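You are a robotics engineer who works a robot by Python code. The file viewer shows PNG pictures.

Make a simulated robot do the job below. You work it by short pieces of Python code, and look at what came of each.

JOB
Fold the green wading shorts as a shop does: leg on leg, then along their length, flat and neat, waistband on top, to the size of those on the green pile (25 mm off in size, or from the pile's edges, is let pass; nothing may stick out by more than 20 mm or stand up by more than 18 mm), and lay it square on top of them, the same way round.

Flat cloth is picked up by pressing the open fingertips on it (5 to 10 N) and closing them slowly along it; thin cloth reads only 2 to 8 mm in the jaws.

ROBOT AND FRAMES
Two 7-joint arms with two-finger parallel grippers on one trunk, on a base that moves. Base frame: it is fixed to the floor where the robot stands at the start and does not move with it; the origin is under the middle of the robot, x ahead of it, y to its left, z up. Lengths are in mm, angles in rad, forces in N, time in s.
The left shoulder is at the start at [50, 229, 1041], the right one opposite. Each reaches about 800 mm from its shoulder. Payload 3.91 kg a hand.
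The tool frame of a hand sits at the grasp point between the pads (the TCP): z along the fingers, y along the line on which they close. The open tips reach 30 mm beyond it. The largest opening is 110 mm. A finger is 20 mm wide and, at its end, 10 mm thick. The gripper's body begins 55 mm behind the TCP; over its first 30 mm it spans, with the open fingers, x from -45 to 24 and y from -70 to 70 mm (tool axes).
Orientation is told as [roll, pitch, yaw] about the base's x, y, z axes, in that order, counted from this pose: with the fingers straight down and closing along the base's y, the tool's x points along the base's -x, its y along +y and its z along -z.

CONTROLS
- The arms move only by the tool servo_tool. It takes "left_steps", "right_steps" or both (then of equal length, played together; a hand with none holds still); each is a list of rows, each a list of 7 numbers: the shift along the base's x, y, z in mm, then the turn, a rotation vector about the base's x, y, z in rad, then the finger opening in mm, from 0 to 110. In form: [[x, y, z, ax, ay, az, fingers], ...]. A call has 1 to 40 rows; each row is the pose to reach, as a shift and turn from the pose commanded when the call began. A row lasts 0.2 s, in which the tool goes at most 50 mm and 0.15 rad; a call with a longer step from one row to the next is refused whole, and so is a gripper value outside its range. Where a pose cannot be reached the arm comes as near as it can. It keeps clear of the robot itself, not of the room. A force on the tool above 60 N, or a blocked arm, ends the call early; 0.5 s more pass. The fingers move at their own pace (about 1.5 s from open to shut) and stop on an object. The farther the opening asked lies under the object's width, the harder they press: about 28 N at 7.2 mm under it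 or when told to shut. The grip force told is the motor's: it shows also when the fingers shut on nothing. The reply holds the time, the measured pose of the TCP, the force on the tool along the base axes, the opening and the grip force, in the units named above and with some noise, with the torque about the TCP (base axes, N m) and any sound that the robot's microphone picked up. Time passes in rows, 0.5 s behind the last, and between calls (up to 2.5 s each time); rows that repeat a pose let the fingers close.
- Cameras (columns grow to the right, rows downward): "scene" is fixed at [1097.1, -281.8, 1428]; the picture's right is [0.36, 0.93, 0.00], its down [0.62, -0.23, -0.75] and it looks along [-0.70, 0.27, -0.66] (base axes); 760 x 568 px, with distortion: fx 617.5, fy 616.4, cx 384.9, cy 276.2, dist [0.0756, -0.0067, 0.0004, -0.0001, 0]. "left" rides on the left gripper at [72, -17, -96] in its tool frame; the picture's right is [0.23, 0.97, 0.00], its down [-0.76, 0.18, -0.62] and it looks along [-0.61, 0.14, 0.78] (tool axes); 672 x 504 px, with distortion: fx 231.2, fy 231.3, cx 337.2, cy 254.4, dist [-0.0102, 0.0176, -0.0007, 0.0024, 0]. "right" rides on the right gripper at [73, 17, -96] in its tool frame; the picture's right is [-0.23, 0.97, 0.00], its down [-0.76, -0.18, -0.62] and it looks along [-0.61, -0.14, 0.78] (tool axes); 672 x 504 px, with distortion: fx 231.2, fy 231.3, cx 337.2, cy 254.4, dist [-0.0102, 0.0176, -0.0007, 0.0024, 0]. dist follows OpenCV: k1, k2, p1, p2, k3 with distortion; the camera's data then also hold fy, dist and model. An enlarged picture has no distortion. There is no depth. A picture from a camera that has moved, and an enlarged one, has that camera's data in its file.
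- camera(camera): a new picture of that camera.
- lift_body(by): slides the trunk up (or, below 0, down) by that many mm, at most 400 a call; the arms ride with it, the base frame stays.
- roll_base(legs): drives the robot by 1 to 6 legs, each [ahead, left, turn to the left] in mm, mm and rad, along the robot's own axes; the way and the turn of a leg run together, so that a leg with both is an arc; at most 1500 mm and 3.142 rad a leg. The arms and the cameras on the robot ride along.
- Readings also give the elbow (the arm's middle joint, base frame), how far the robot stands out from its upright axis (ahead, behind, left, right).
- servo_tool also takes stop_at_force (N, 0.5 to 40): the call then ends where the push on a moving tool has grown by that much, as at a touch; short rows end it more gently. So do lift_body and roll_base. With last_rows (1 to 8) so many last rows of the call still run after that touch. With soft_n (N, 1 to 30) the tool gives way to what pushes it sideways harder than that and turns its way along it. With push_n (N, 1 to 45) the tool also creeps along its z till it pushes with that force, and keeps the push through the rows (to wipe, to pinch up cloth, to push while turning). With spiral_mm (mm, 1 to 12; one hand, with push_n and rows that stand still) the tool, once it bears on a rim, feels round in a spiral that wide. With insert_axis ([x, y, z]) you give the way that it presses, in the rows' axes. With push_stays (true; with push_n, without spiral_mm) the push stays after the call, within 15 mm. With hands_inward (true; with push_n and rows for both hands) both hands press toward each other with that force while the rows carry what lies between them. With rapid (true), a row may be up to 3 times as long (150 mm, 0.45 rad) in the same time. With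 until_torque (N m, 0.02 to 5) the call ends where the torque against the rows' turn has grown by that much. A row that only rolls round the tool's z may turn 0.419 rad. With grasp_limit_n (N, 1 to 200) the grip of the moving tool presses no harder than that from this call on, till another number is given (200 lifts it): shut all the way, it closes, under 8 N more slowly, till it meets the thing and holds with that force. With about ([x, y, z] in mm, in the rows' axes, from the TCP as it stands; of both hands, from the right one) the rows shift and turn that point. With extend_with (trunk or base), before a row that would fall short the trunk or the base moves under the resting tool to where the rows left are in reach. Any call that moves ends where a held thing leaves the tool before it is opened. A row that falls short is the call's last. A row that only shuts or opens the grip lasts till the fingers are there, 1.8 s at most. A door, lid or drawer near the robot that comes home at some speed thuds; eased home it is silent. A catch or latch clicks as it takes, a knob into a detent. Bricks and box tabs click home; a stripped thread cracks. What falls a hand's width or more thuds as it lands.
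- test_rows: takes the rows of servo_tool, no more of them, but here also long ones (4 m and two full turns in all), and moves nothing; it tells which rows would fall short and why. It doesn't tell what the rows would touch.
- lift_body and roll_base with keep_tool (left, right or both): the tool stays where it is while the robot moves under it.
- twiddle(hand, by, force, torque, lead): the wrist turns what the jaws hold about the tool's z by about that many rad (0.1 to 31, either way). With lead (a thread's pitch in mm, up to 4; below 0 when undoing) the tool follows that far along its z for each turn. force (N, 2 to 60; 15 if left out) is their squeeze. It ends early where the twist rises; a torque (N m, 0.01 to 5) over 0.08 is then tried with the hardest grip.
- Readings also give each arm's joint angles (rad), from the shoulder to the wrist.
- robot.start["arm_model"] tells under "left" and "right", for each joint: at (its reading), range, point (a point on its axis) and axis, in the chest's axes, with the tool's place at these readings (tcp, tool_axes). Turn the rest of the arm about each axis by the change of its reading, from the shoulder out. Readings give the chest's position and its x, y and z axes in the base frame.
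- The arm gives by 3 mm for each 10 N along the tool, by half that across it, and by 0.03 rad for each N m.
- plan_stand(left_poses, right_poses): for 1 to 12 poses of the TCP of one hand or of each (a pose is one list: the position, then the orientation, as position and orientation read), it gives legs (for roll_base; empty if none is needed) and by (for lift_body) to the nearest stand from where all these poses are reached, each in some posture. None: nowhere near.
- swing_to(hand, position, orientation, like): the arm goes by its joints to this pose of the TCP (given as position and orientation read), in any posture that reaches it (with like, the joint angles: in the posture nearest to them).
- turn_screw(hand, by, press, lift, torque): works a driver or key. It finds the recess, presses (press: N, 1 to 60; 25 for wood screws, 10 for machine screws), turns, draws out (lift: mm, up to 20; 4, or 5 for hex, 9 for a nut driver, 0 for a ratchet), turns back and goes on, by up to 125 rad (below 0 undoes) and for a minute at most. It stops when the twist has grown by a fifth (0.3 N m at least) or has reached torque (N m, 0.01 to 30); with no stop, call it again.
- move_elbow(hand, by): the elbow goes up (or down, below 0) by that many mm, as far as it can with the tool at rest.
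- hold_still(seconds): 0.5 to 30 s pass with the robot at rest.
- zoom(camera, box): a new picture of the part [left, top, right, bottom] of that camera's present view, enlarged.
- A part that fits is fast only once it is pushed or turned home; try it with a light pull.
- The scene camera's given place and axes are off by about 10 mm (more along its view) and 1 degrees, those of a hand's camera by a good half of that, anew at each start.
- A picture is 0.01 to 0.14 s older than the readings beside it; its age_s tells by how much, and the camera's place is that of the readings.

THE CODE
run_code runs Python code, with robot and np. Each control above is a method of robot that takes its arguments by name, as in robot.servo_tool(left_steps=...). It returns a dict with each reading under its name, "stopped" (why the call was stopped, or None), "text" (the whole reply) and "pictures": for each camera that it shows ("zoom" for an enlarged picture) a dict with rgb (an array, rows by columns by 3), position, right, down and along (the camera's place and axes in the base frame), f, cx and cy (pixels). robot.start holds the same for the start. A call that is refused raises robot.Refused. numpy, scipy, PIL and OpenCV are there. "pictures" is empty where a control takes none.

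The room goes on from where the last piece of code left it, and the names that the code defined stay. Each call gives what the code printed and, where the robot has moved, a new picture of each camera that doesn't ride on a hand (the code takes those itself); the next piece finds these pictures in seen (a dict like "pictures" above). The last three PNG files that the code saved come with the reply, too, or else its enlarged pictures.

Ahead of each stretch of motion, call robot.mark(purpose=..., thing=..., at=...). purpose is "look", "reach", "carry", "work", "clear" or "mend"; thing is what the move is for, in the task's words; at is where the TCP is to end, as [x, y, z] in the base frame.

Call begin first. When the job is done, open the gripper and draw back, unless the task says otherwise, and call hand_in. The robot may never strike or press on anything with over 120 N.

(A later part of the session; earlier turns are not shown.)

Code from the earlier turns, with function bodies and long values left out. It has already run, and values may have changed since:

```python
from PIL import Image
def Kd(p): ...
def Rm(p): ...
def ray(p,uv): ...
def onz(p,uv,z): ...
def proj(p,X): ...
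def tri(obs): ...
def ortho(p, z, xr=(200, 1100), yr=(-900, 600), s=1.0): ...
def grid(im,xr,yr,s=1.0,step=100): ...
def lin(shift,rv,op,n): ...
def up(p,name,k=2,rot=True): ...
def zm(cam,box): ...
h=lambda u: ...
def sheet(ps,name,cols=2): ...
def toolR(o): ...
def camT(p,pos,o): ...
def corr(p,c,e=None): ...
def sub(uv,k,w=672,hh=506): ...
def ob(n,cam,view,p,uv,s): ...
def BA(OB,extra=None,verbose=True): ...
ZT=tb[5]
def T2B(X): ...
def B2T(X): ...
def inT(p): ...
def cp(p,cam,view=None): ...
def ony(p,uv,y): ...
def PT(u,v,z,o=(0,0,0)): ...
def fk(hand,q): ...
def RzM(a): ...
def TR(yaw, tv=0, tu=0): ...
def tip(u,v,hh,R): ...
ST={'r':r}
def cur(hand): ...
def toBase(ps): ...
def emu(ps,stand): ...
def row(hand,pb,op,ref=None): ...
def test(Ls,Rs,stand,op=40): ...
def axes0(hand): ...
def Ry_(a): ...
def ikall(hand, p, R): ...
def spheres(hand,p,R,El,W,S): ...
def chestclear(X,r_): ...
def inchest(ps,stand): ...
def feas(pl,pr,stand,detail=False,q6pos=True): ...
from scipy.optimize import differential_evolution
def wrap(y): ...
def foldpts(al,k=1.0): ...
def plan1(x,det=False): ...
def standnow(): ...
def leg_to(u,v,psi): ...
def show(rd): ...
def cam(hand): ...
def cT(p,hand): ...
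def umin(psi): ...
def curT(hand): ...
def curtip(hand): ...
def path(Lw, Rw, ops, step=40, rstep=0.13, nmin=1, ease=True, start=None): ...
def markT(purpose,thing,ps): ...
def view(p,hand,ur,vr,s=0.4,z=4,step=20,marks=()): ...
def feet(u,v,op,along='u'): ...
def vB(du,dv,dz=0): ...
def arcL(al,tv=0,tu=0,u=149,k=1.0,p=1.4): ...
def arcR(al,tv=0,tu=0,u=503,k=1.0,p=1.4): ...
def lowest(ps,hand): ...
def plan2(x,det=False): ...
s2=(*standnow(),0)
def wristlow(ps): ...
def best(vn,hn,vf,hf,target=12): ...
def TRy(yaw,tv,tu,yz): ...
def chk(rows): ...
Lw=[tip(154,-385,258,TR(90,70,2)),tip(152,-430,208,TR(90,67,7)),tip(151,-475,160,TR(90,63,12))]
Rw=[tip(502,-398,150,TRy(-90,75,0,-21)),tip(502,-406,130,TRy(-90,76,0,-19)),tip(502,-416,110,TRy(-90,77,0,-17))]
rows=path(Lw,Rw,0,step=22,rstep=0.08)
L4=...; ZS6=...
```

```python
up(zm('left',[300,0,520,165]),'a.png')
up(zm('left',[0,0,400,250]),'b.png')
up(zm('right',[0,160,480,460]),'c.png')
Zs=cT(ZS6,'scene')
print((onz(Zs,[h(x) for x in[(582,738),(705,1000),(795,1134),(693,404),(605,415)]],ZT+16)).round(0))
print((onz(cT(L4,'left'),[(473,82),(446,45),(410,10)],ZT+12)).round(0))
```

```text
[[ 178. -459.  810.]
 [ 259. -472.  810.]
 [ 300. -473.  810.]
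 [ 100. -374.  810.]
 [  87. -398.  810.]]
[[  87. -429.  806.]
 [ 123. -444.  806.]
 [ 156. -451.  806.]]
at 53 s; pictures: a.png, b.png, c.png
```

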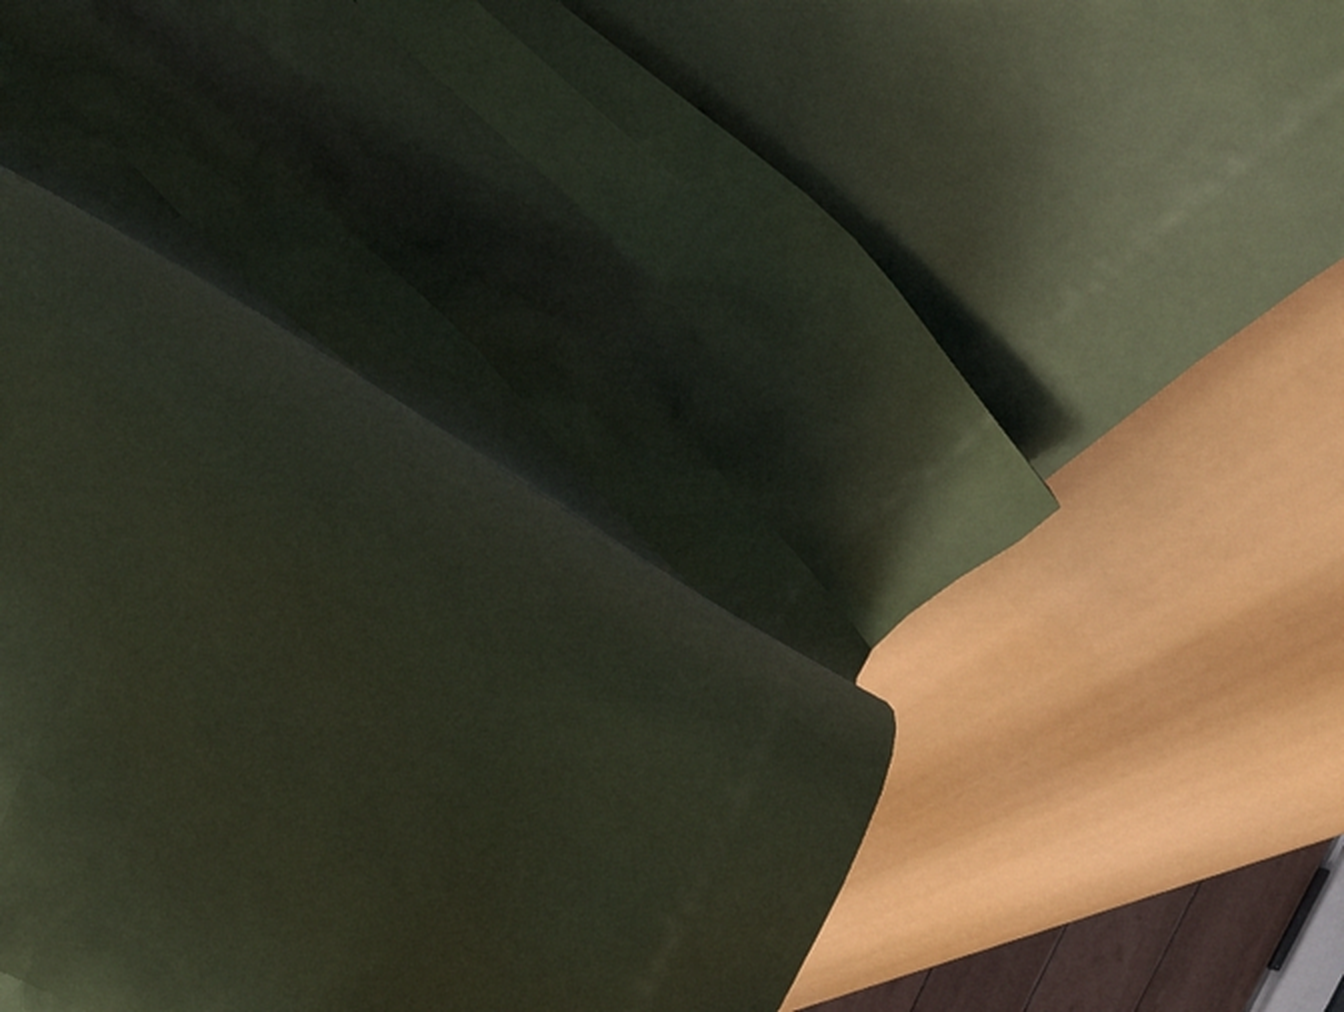

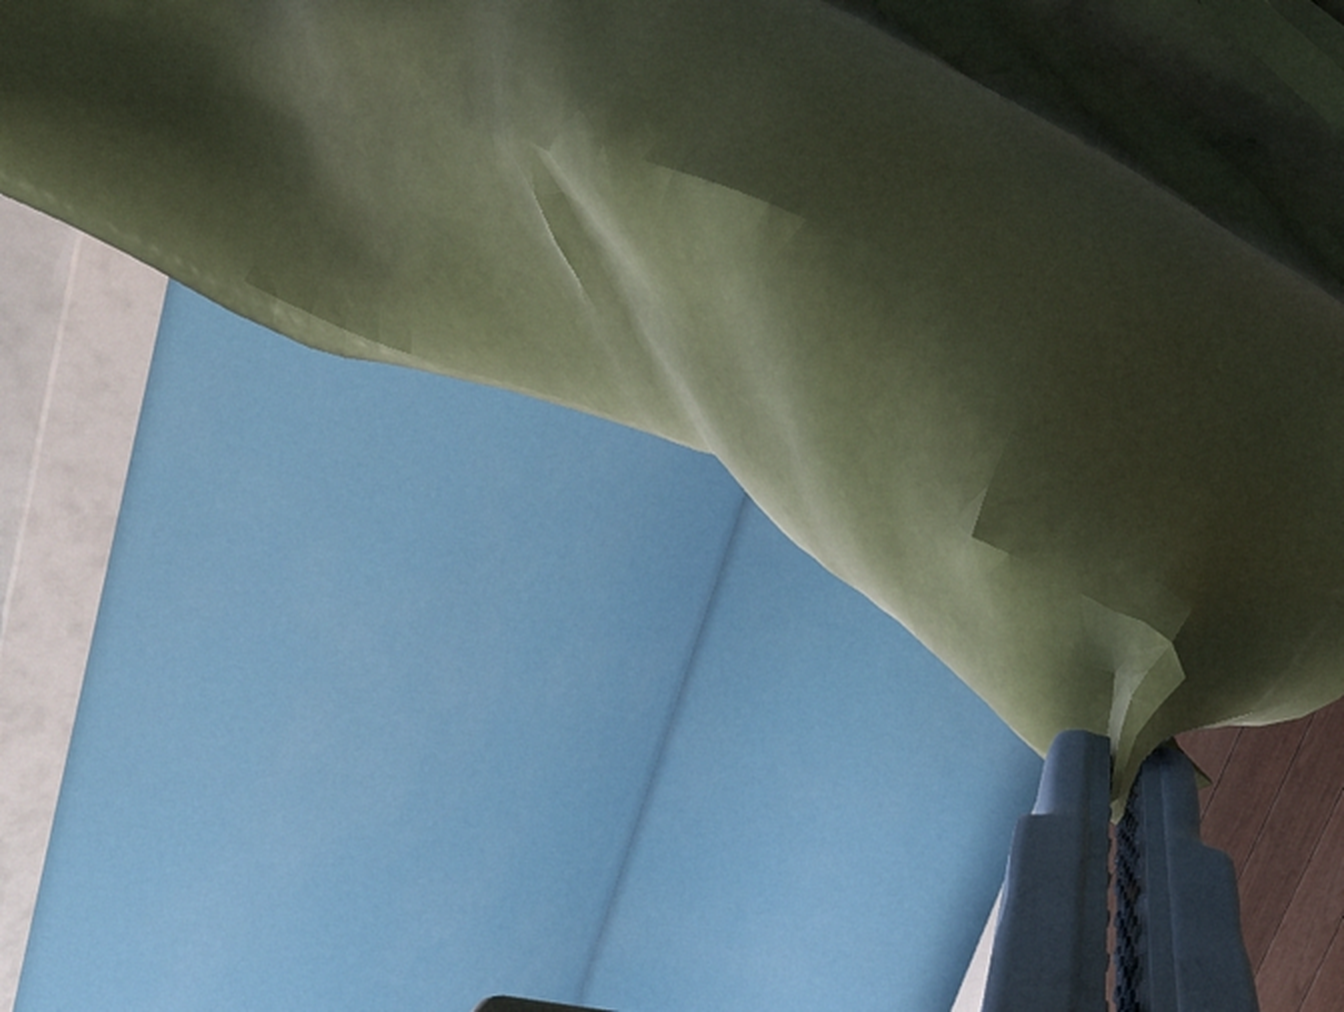

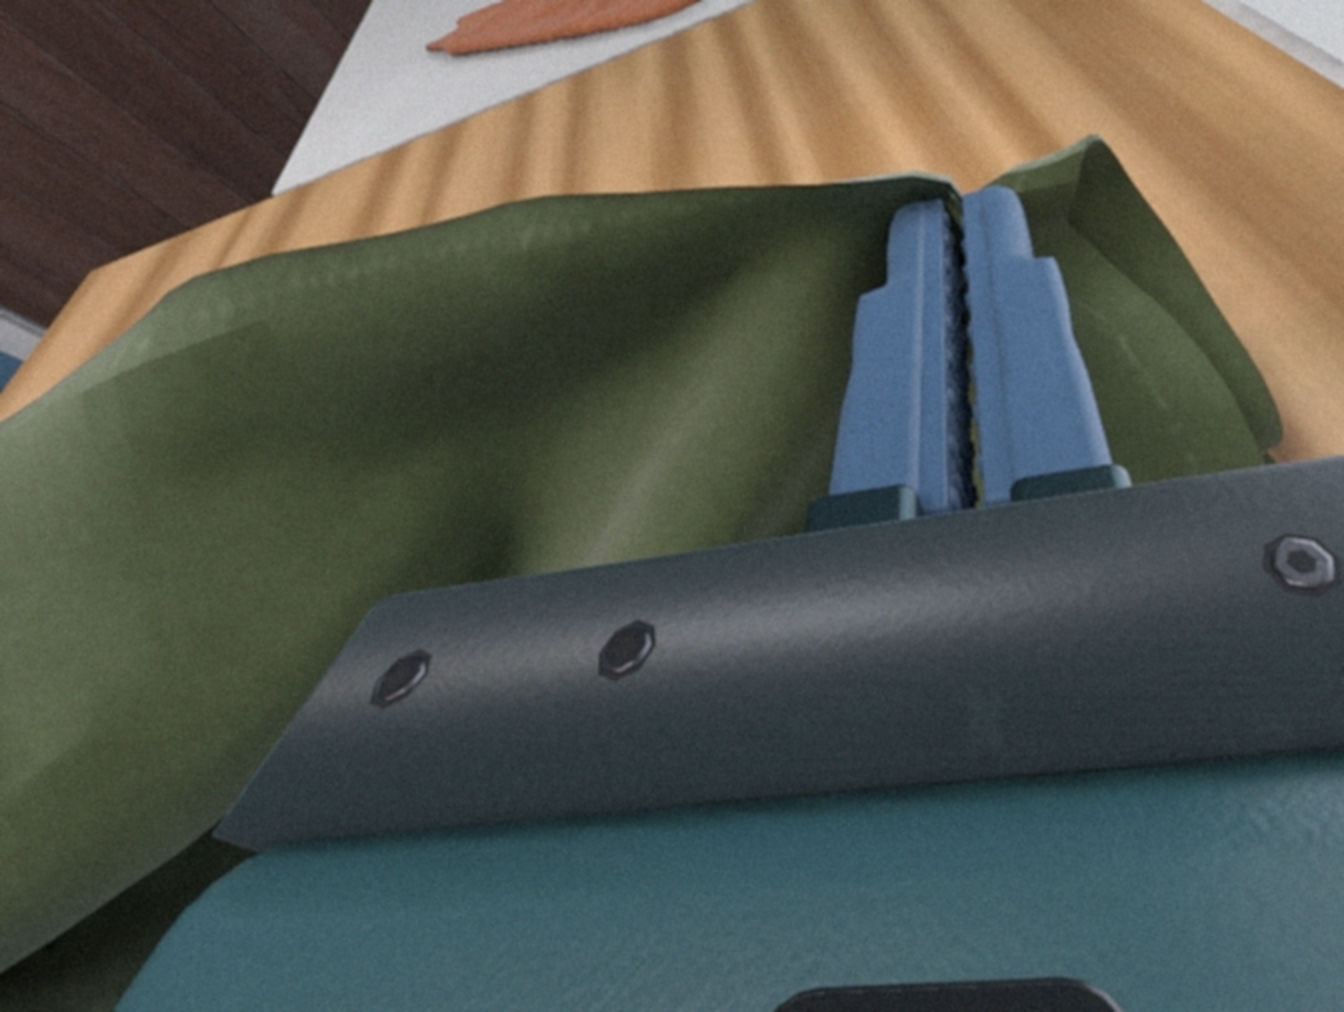

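```python
Lw=[tip(152,-420,238,TR(90,70,5)),tip(155,-365,298,TR(90,76,0)),tip(156,-330,332,TR(90,80,0))]
Rw=[tip(502,-395,152,TRy(-90,78,0,-21)),tip(502,-365,188,TRy(-90,79,0,-27)),tip(502,-343,212,TRy(-90,80,0,-31))]
rows=path(Lw,Rw,0,step=26,rstep=0.08)
if chk(rows):
    markT('mend','green wading shorts: lift the leg until the centre seam rolls back',Lw[-1])
    show(robot.servo_tool(**rows))
    L4=cam('left');R4=cam('right');S4=cam('scene');sheet([L4,R4],'l.png')
    ZS6=zm('scene',[250,330,570,568]);up(ZS6,'b.png')
```

```text
10 dist [360. 360. 361. 361. 362. 362. 363. 365. 366. 366.] 360.0
feas [16, 18, 19, 21, 23, 25, 27, 29, 25, 22]
low 128 82
every row is in reach
t 55.7 stopped None stand [-208.3 -797.2   38.9] chest z 1040.7
left tip [ 156.7 -329.3  332.1] z [-0.    0.98 -0.18] y [-1. -0. -0.] op 4.1 gf 3.5 F [0.3, 0.5, -1.0] q [ 2.43 -0.09 -2.33  1.43 -1.79  1.72 -1.13]
right tip [ 502.5 -343.9  212.4] z [ 0.51  0.84 -0.18] y [ 0.86 -0.51  0.  ] op 2.6 gf 27.9 F [1.6, -2.3, 1.3] q [ 1.82  0.13 -2.37  0.68 -0.84 -0.05  0.04]
  > left joints allow a turn about the tool's z of: [1.745, -4.189]
  > right joints allow a turn about the tool's z of: [6.283, -3.665]
  > stands out: [840.0, 300.0, 300.0, 330.0]
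  > stops so far: 1
at 57 s; pictures: scene, l.png, b.png
```

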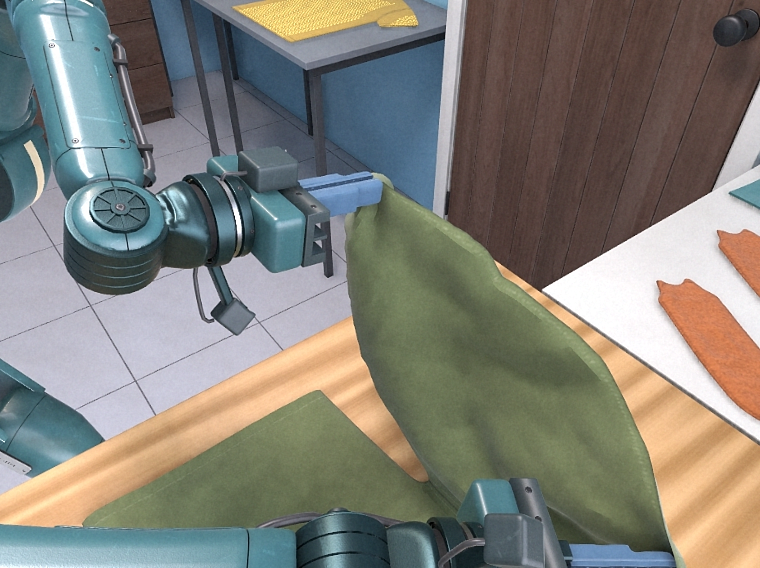

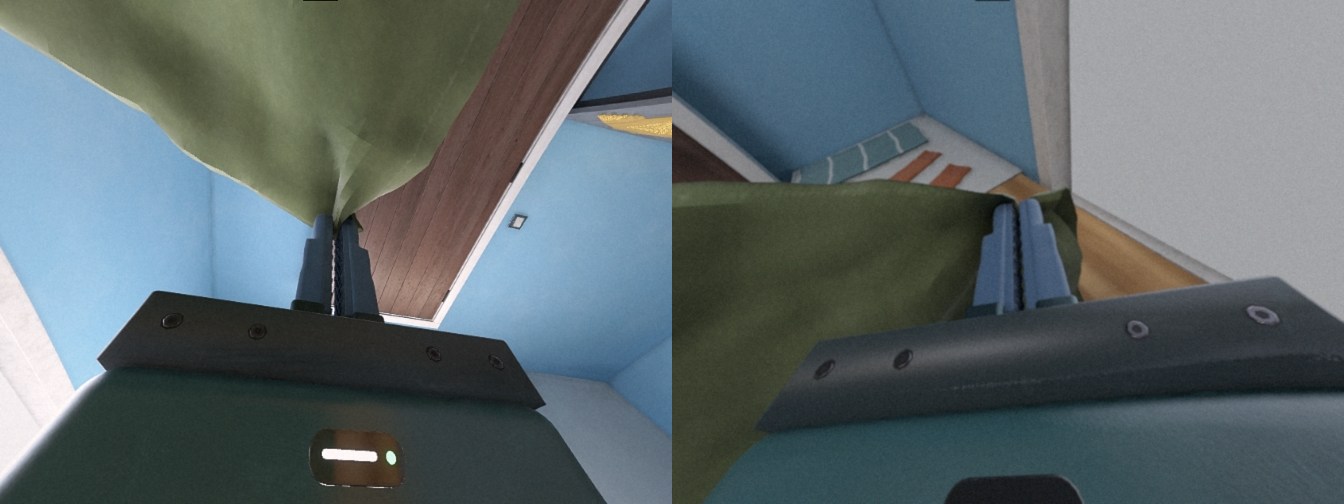

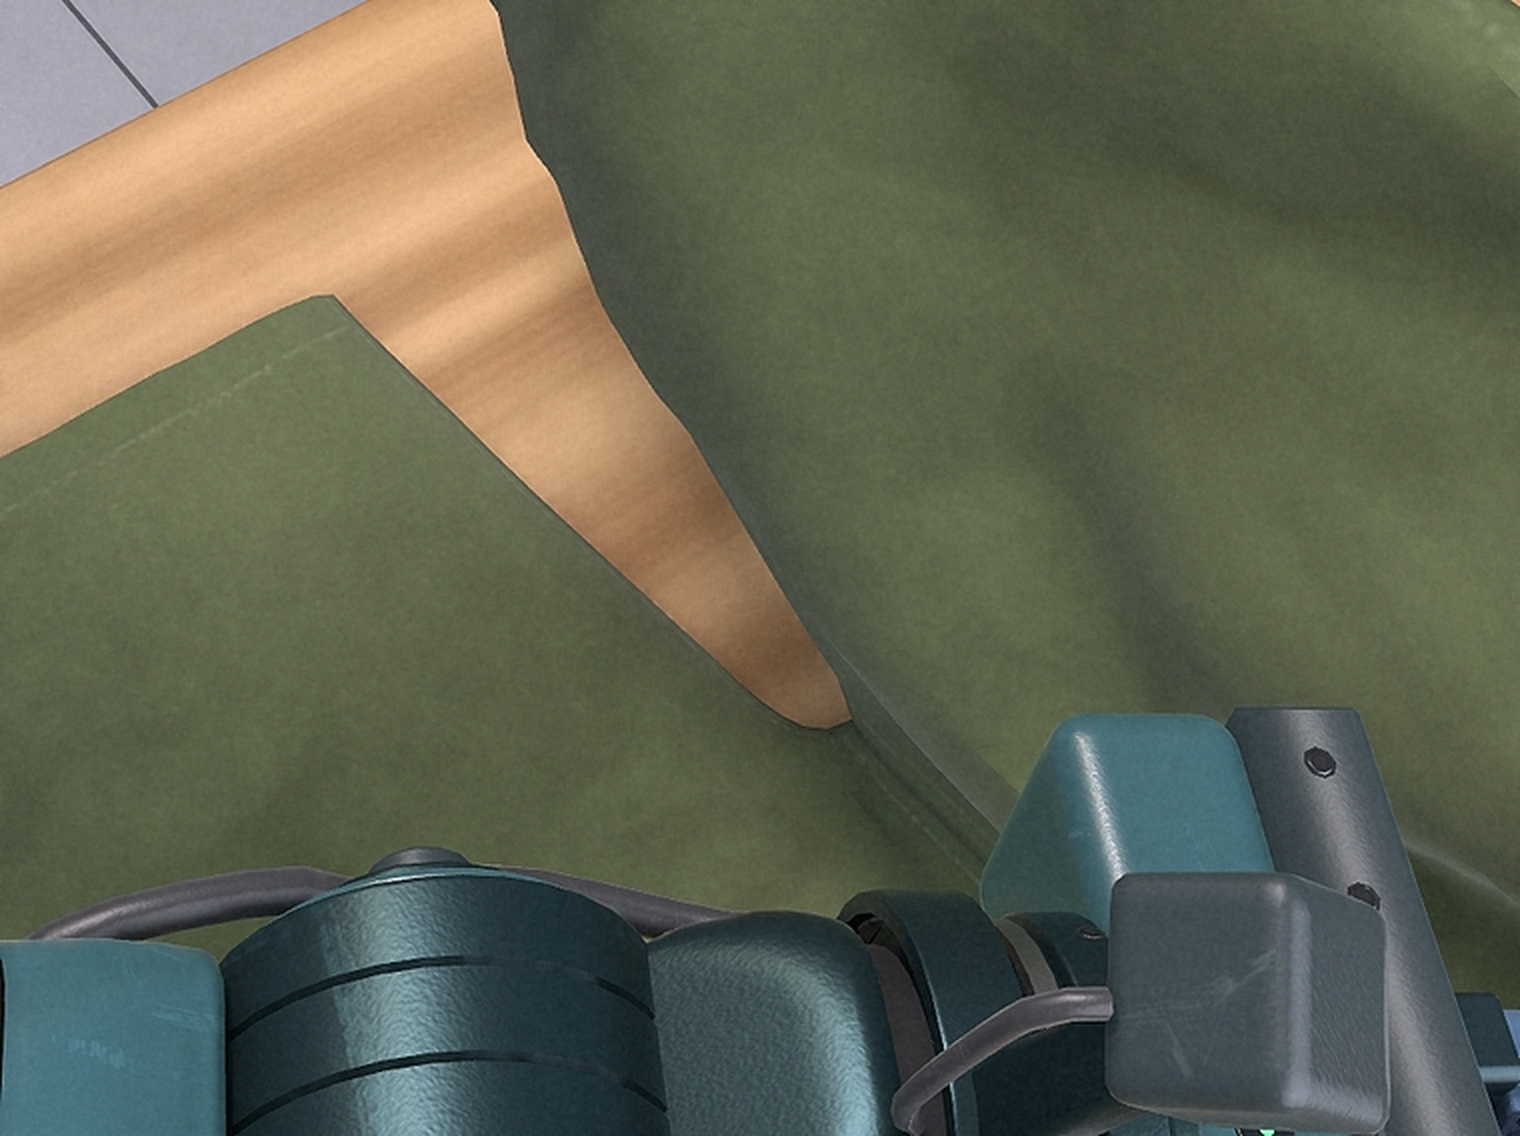

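```python
Lw=[tip(152,-366,293,TR(90,76,2)),tip(150,-420,246,TR(90,71,6)),tip(149,-490,176,TR(90,63,12))]
Rw=[tip(502,-358,190,TRy(-90,80,0,-28)),tip(502,-388,162,TRy(-90,79,0,-23)),tip(502,-420,126,TRy(-90,78,0,-18))]
rows=path(Lw,Rw,0,step=20,rstep=0.08)
if chk(rows):
    markT('work','green wading shorts: fold leg on leg',Lw[-1])
    show(robot.servo_tool(**rows))
    L4=cam('left');R4=cam('right');S4=cam('scene');sheet([L4,R4],'l.png')
    ZS6=zm('scene',[150,350,520,568]);up(ZS6,'b.png')
```

```text
12 dist [366. 365. 365. 364. 364. 364. 363. 363. 363. 363. 363. 363.] 366.0
feas [23, 26, 28, 28, 25, 23, 21, 19, 17, 15, 13, 12]
low 135 92
every row is in reach
t 60.5 stopped None stand [-208.3 -797.2   38.9] chest z 1040.7
left tip [ 148.9 -491.1  176.1] z [ 0.09  0.89 -0.44] y [-0.98 -0.   -0.21] op 4.1 gf 3.3 F [0.1, 0.6, -0.5] q [ 2.28 -0.29 -2.1   1.6  -1.57  1.77 -0.51]
right tip [ 502.  -419.   125.3] z [ 0.3   0.93 -0.21] y [ 0.95 -0.31 -0.  ] op 2.6 gf 27.3 F [2.0, -2.1, 2.1] q [ 1.28  0.48 -1.2   0.89 -1.13  0.32 -0.81]
  > left joints allow a turn about the tool's z of: [2.443, -3.491]
  > right joints allow a turn about the tool's z of: [5.236, -2.269]
  > stands out: [800.0, 300.0, 300.0, 420.0]
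  > stops so far: 1
at 61 s; pictures: scene, l.png, b.png
```

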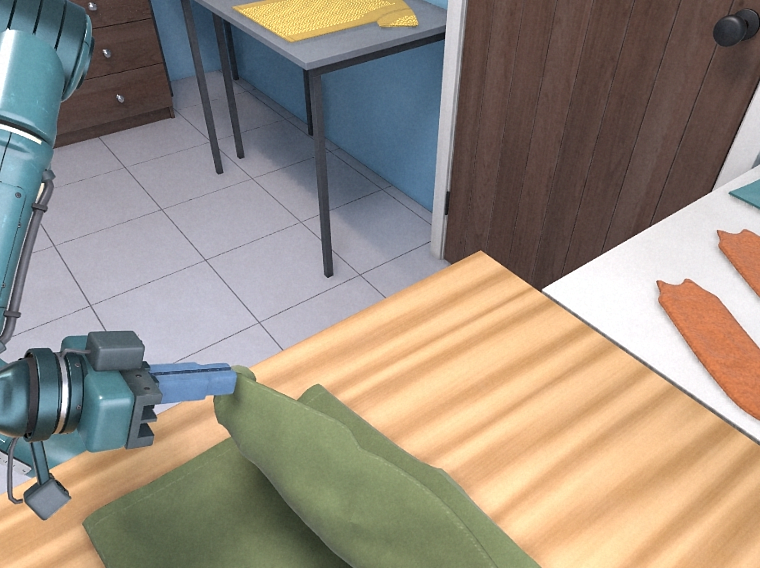

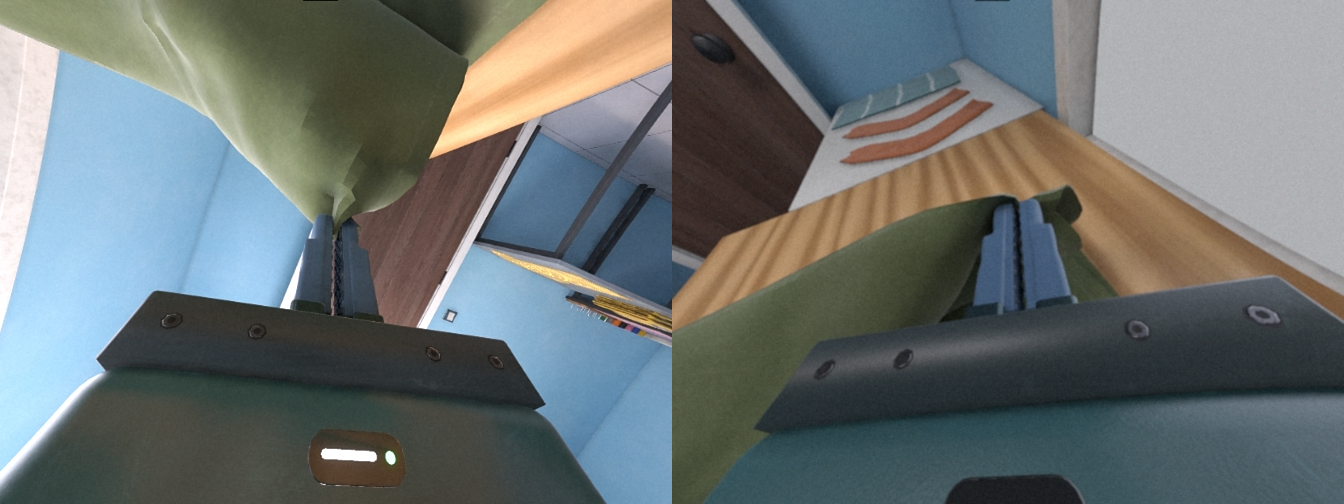

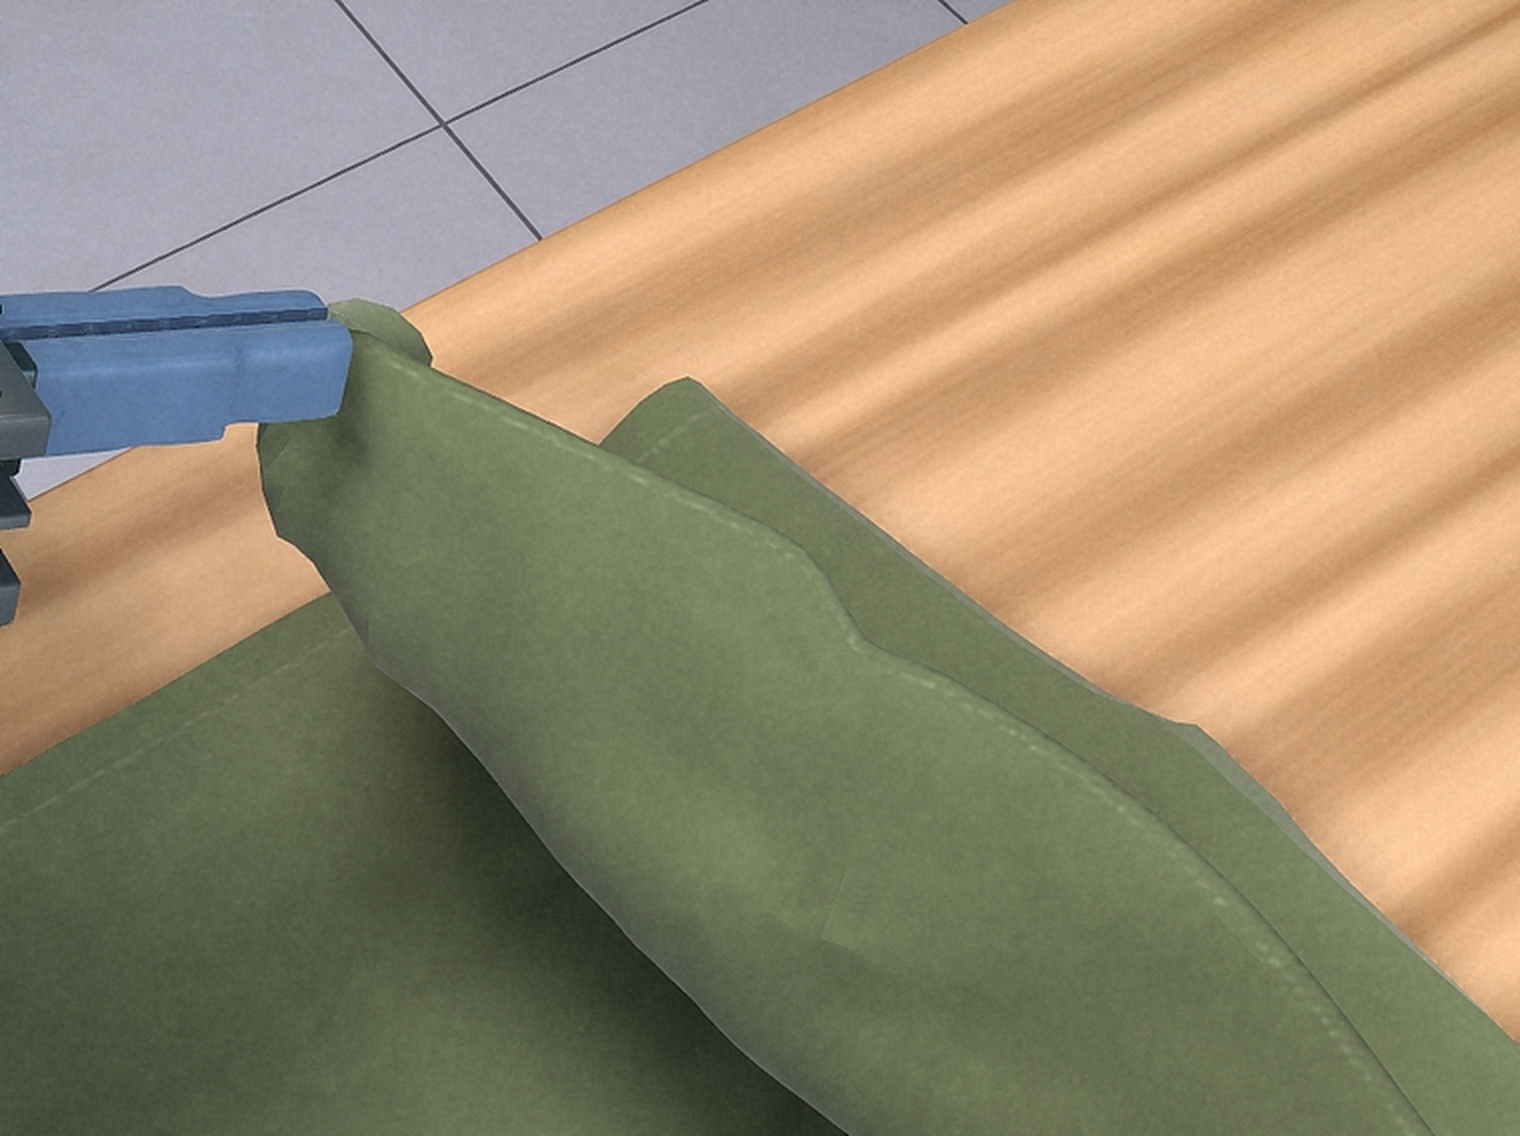

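```python
Lw=[tip(148,-535,128,TR(90,58,15)),tip(147,-580,72,TR(90,52,17))]
Rw=[tip(502,-440,100,TRy(-90,78,0,-16)),tip(502,-458,72,TRy(-90,76,0,-14))]
rows=path(Lw,Rw,0,step=20,rstep=0.08)
print(wristlow(Rw[-1]),wristlow(Lw[-1]))
if chk(rows):
    markT('work','green wading shorts: fold leg on leg',Lw[-1])
    show(robot.servo_tool(**rows))
    L4=cam('left');R4=cam('right');S4=cam('scene');sheet([L4,R4],'l.png')
    ZS6=zm('scene',[80,350,560,568]);up(ZS6,'b.png')
```

```text
40.222817031926866 138.52719932177206
8 dist [364. 365. 366. 368. 370. 372. 374. 375.] 364.0
feas [10, 8, 9, 11, 10, 8, 6, 5]
low 58 41
every row is in reach
t 62.8 stopped None stand [-208.3 -797.2   38.9] chest z 1040.7
left tip [ 146.5 -579.1   71.3] z [ 0.18  0.79 -0.59] y [-0.96 -0.   -0.29] op 4.1 gf 3.5 F [0.1, 0.9, -0.4] q [ 2.   -0.4  -2.01  1.59 -1.67  1.77 -0.22]
right tip [ 502.2 -458.2   72.5] z [ 0.24  0.94 -0.24] y [ 0.97 -0.25 -0.  ] op 2.6 gf 28.7 F [2.2, -1.9, 2.2] q [ 1.13  0.54 -1.04  0.92 -1.04  0.43 -1.05]
  > left joints allow a turn about the tool's z of: [0.175, -3.142]
  > right joints allow a turn about the tool's z of: [5.236, -1.92]
  > stands out: [770.0, 300.0, 300.0, 440.0]
  > stops so far: 1
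at 63 s; pictures: scene, l.png, b.png
```

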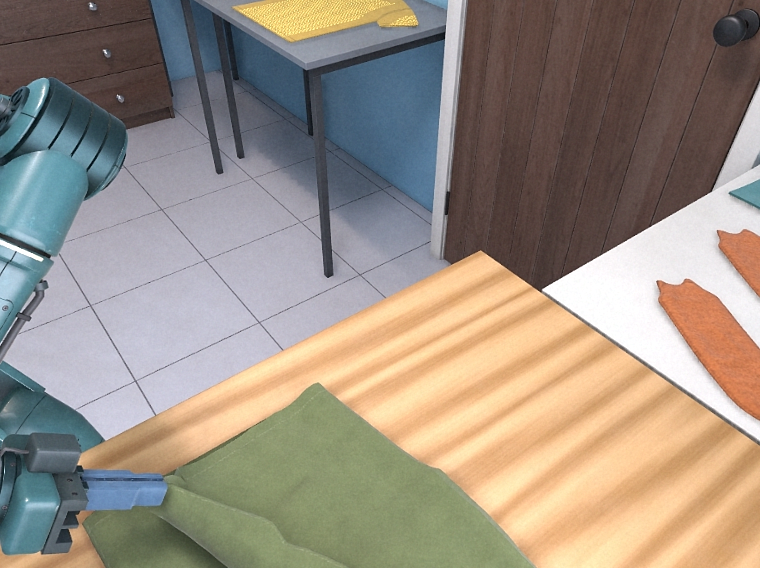

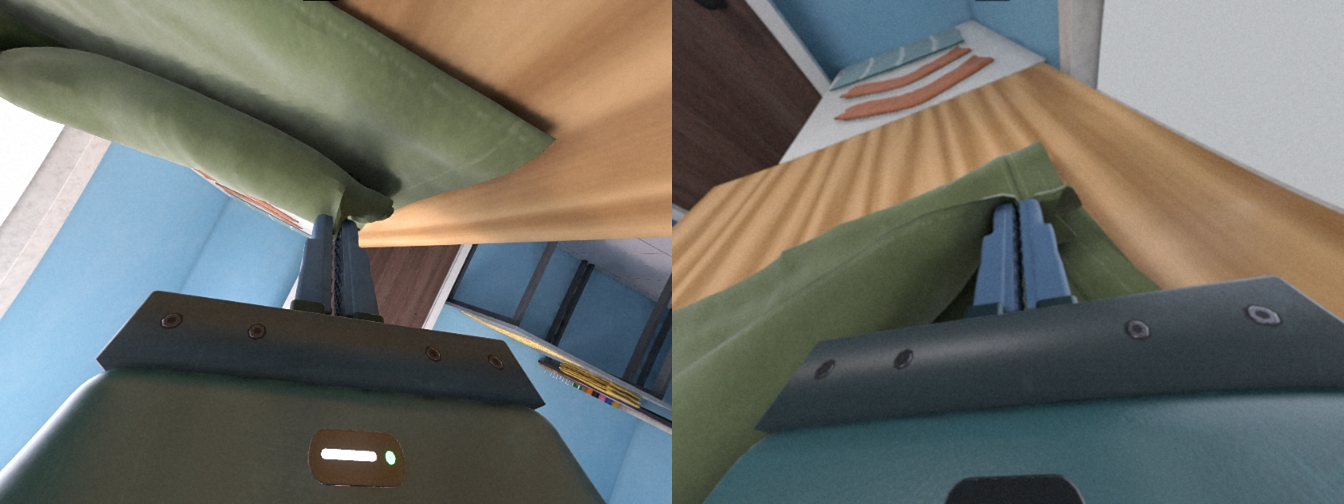

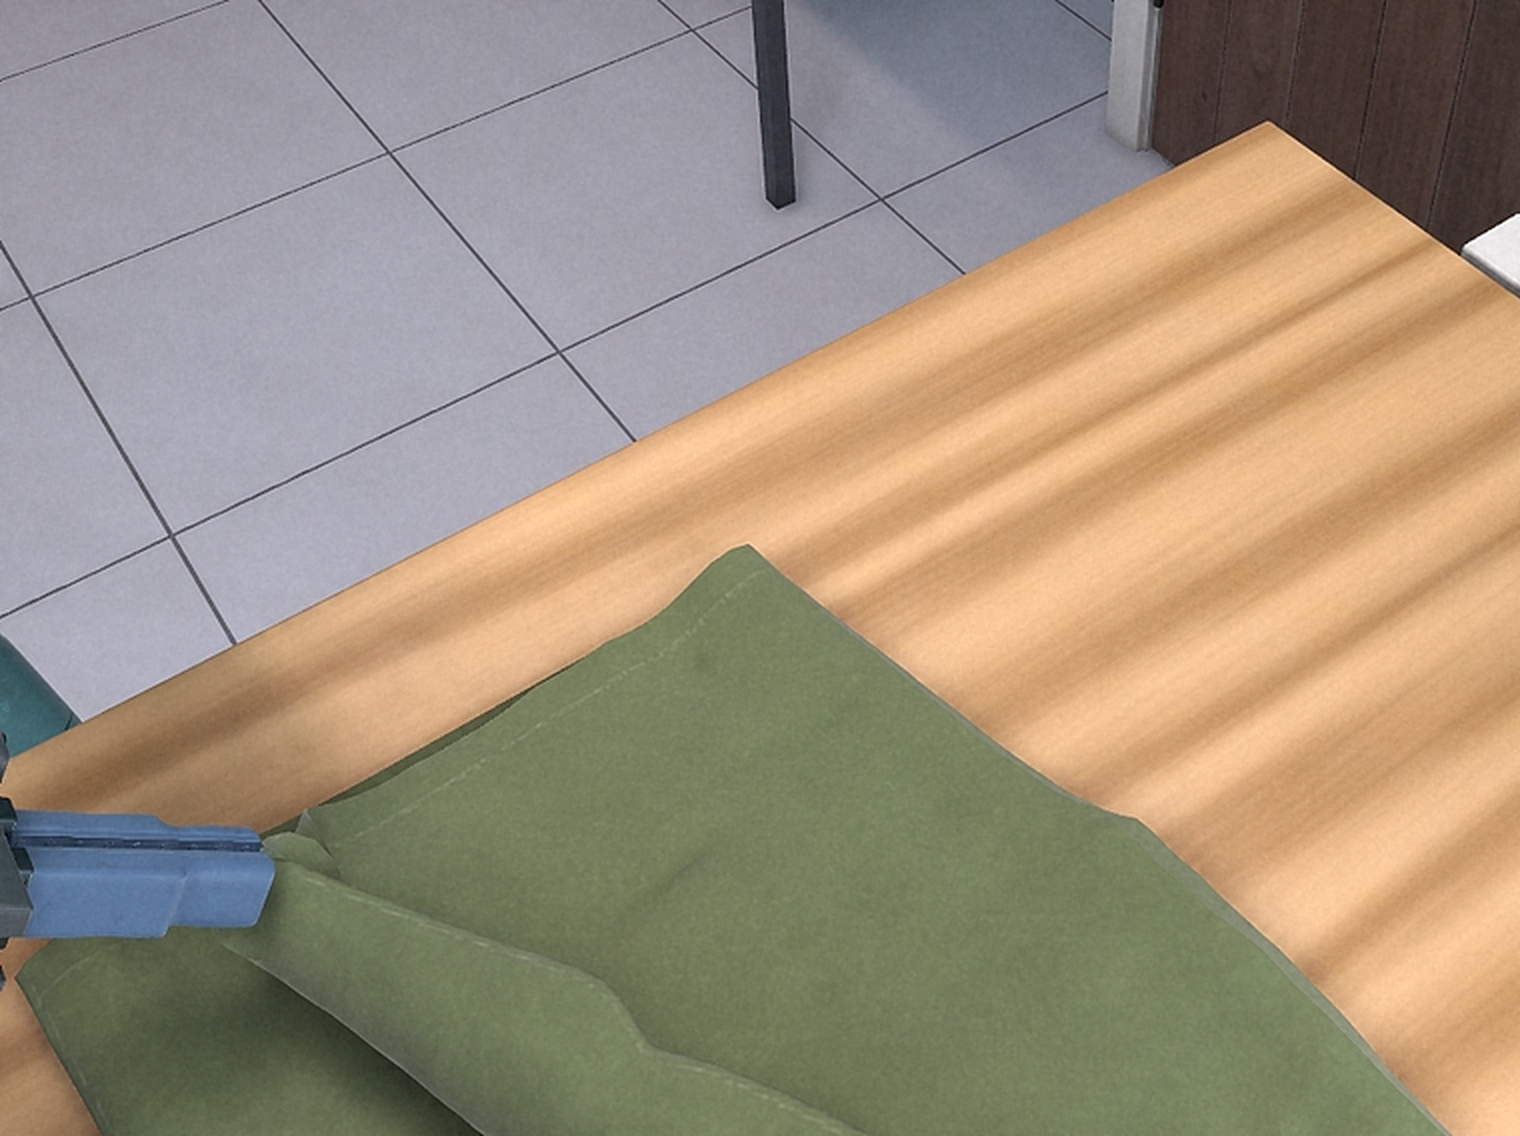

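```python
Lc=curT('left');Rc=curT('right')
Lw=[tip(144,-582,72,TR(90,51,17)),tip(135,-592,110,TR(90,40,17)),tip(130,-575,200,TR(90,10,15))]
Rw=[tip(502,-464,72,TRy(-90,76,0,-14)),tip(495,-505,105,TRy(-90,66,0,-14)),tip(470,-555,200,TRy(-90,35,0,-14))]
rows=path(Lw[1:],Rw[1:],40,step=28,rstep=0.12)
ok=chk(rows)
first={'left_steps':[[0,0,0,0,0,0,36.]],'right_steps':[[0,0,0,0,0,0,36.]]}
rows={k:first[k]+[x[:6]+[36.] for x in rows[k]] for k in rows}
if ok:
    markT('clear','green wading shorts',Lw[-1])
    show(robot.servo_tool(**rows))
    L4=cam('left');R4=cam('right');S4=cam('scene');up(L4,'l.png');up(R4,'r.png')
```

```text
8 dist [375. 373. 369. 364. 358. 351. 344. 341.] 376.0
feas [11, 16, 27, 37, 45, 56, 65, 58]
low 72 51
every row is in reach
t 65.9 stopped None stand [-208.3 -797.2   38.9] chest z 1040.8
left tip [ 130.3 -574.7  200.9] z [ 0.26  0.17 -0.95] y [-0.96  0.   -0.27] op 36.0 gf 0.0 F [-0.2, -0.2, -0.1] q [ 2.04  0.19 -1.52  1.76 -1.41  1.58 -0.64]
right tip [ 469.5 -555.5  200.8] z [ 0.14  0.56 -0.82] y [ 0.97 -0.24  0.  ] op 35.5 gf 0.1 F [1.4, -1.3, 1.2] q [ 1.81  0.65 -1.55  1.01 -1.32  1.22 -0.3 ]
  > left joints allow a turn about the tool's z of: [2.269, -4.189]
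  > right joints allow a turn about the tool's z of: [3.316, -2.618]
  > stands out: [700.0, 300.0, 310.0, 460.0]
  > stops so far: 1
at 66 s; pictures: scene, l.png, r.png
```

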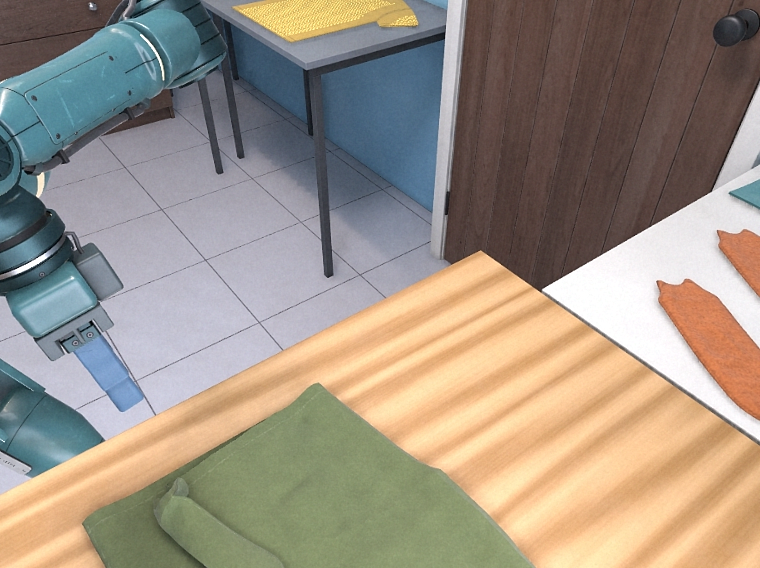

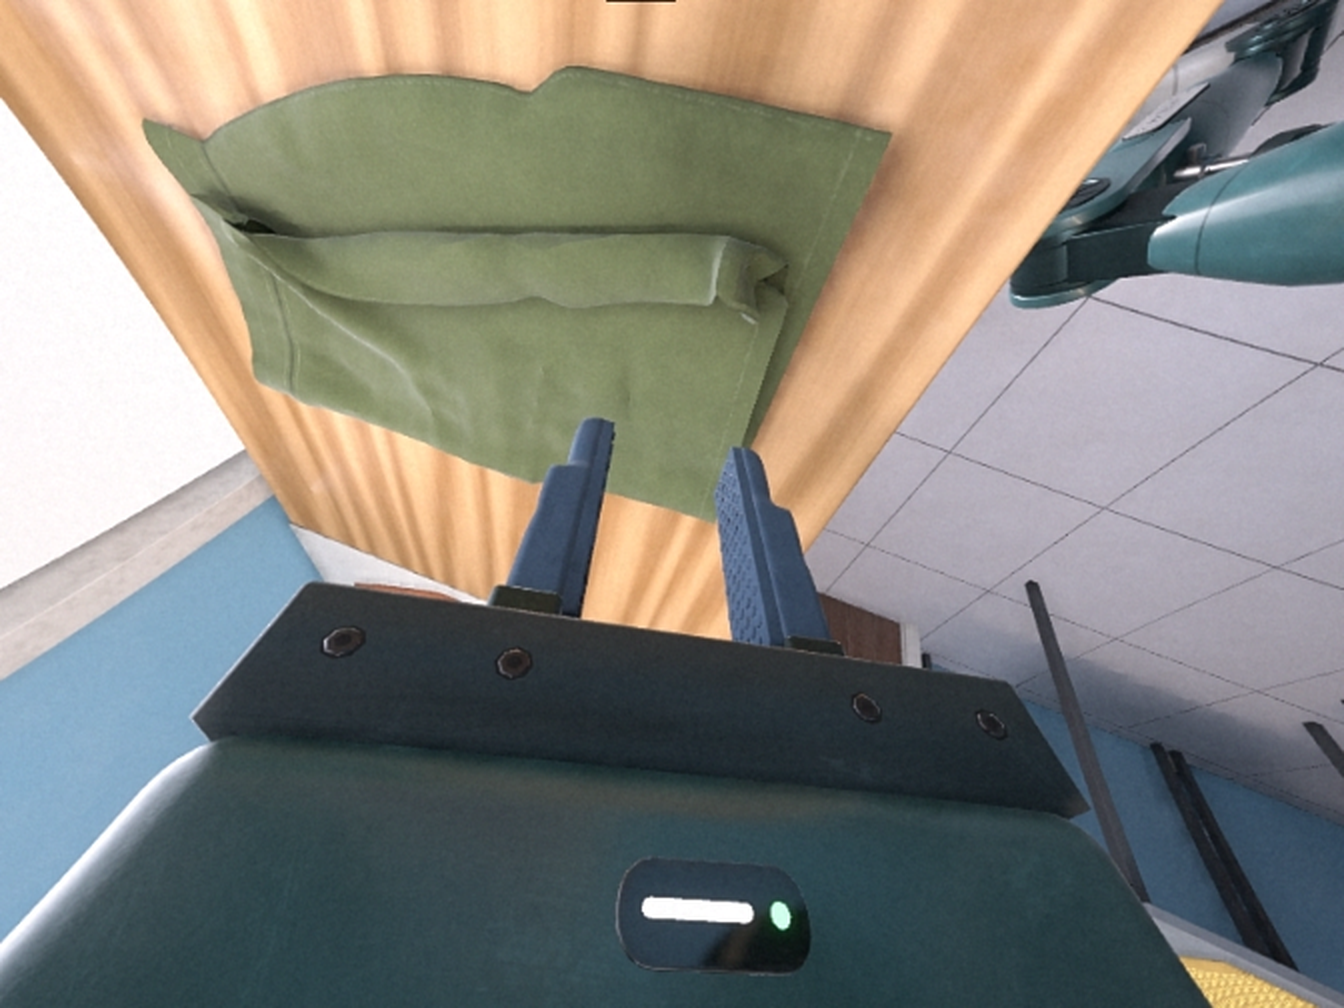

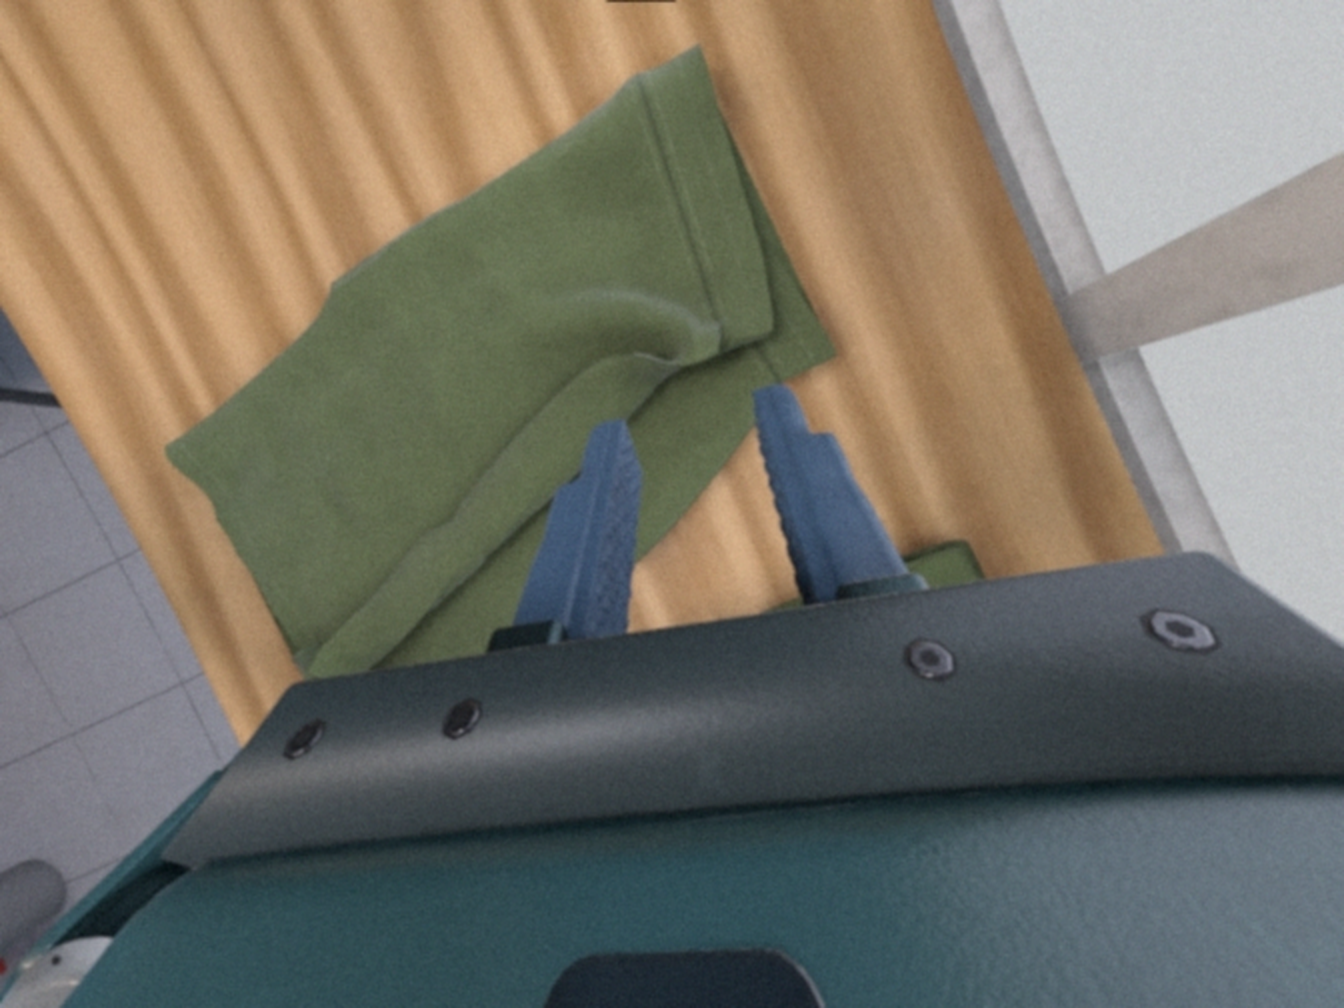

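```python
L7,R7,S7=L4,R4,S4
ur=(50,650);vr=(-700,-280)
a=view(L7,'left',ur,vr,s=0.6,z=14,step=50);b=view(R7,'right',ur,vr,s=0.6,z=14,step=50)
Image.fromarray(np.hstack([a,b])).save('a.png')
Z1=zm('left',[310,90,430,180]);Z2=zm('left',[60,50,220,210]);Z3=zm('scene',[120,450,280,568]);Z4=zm('right',[260,110,430,230])
sheet([Z1,Z2,Z3,Z4],'b.png')
```

```text
at 66 s; pictures: a.png, b.png
```

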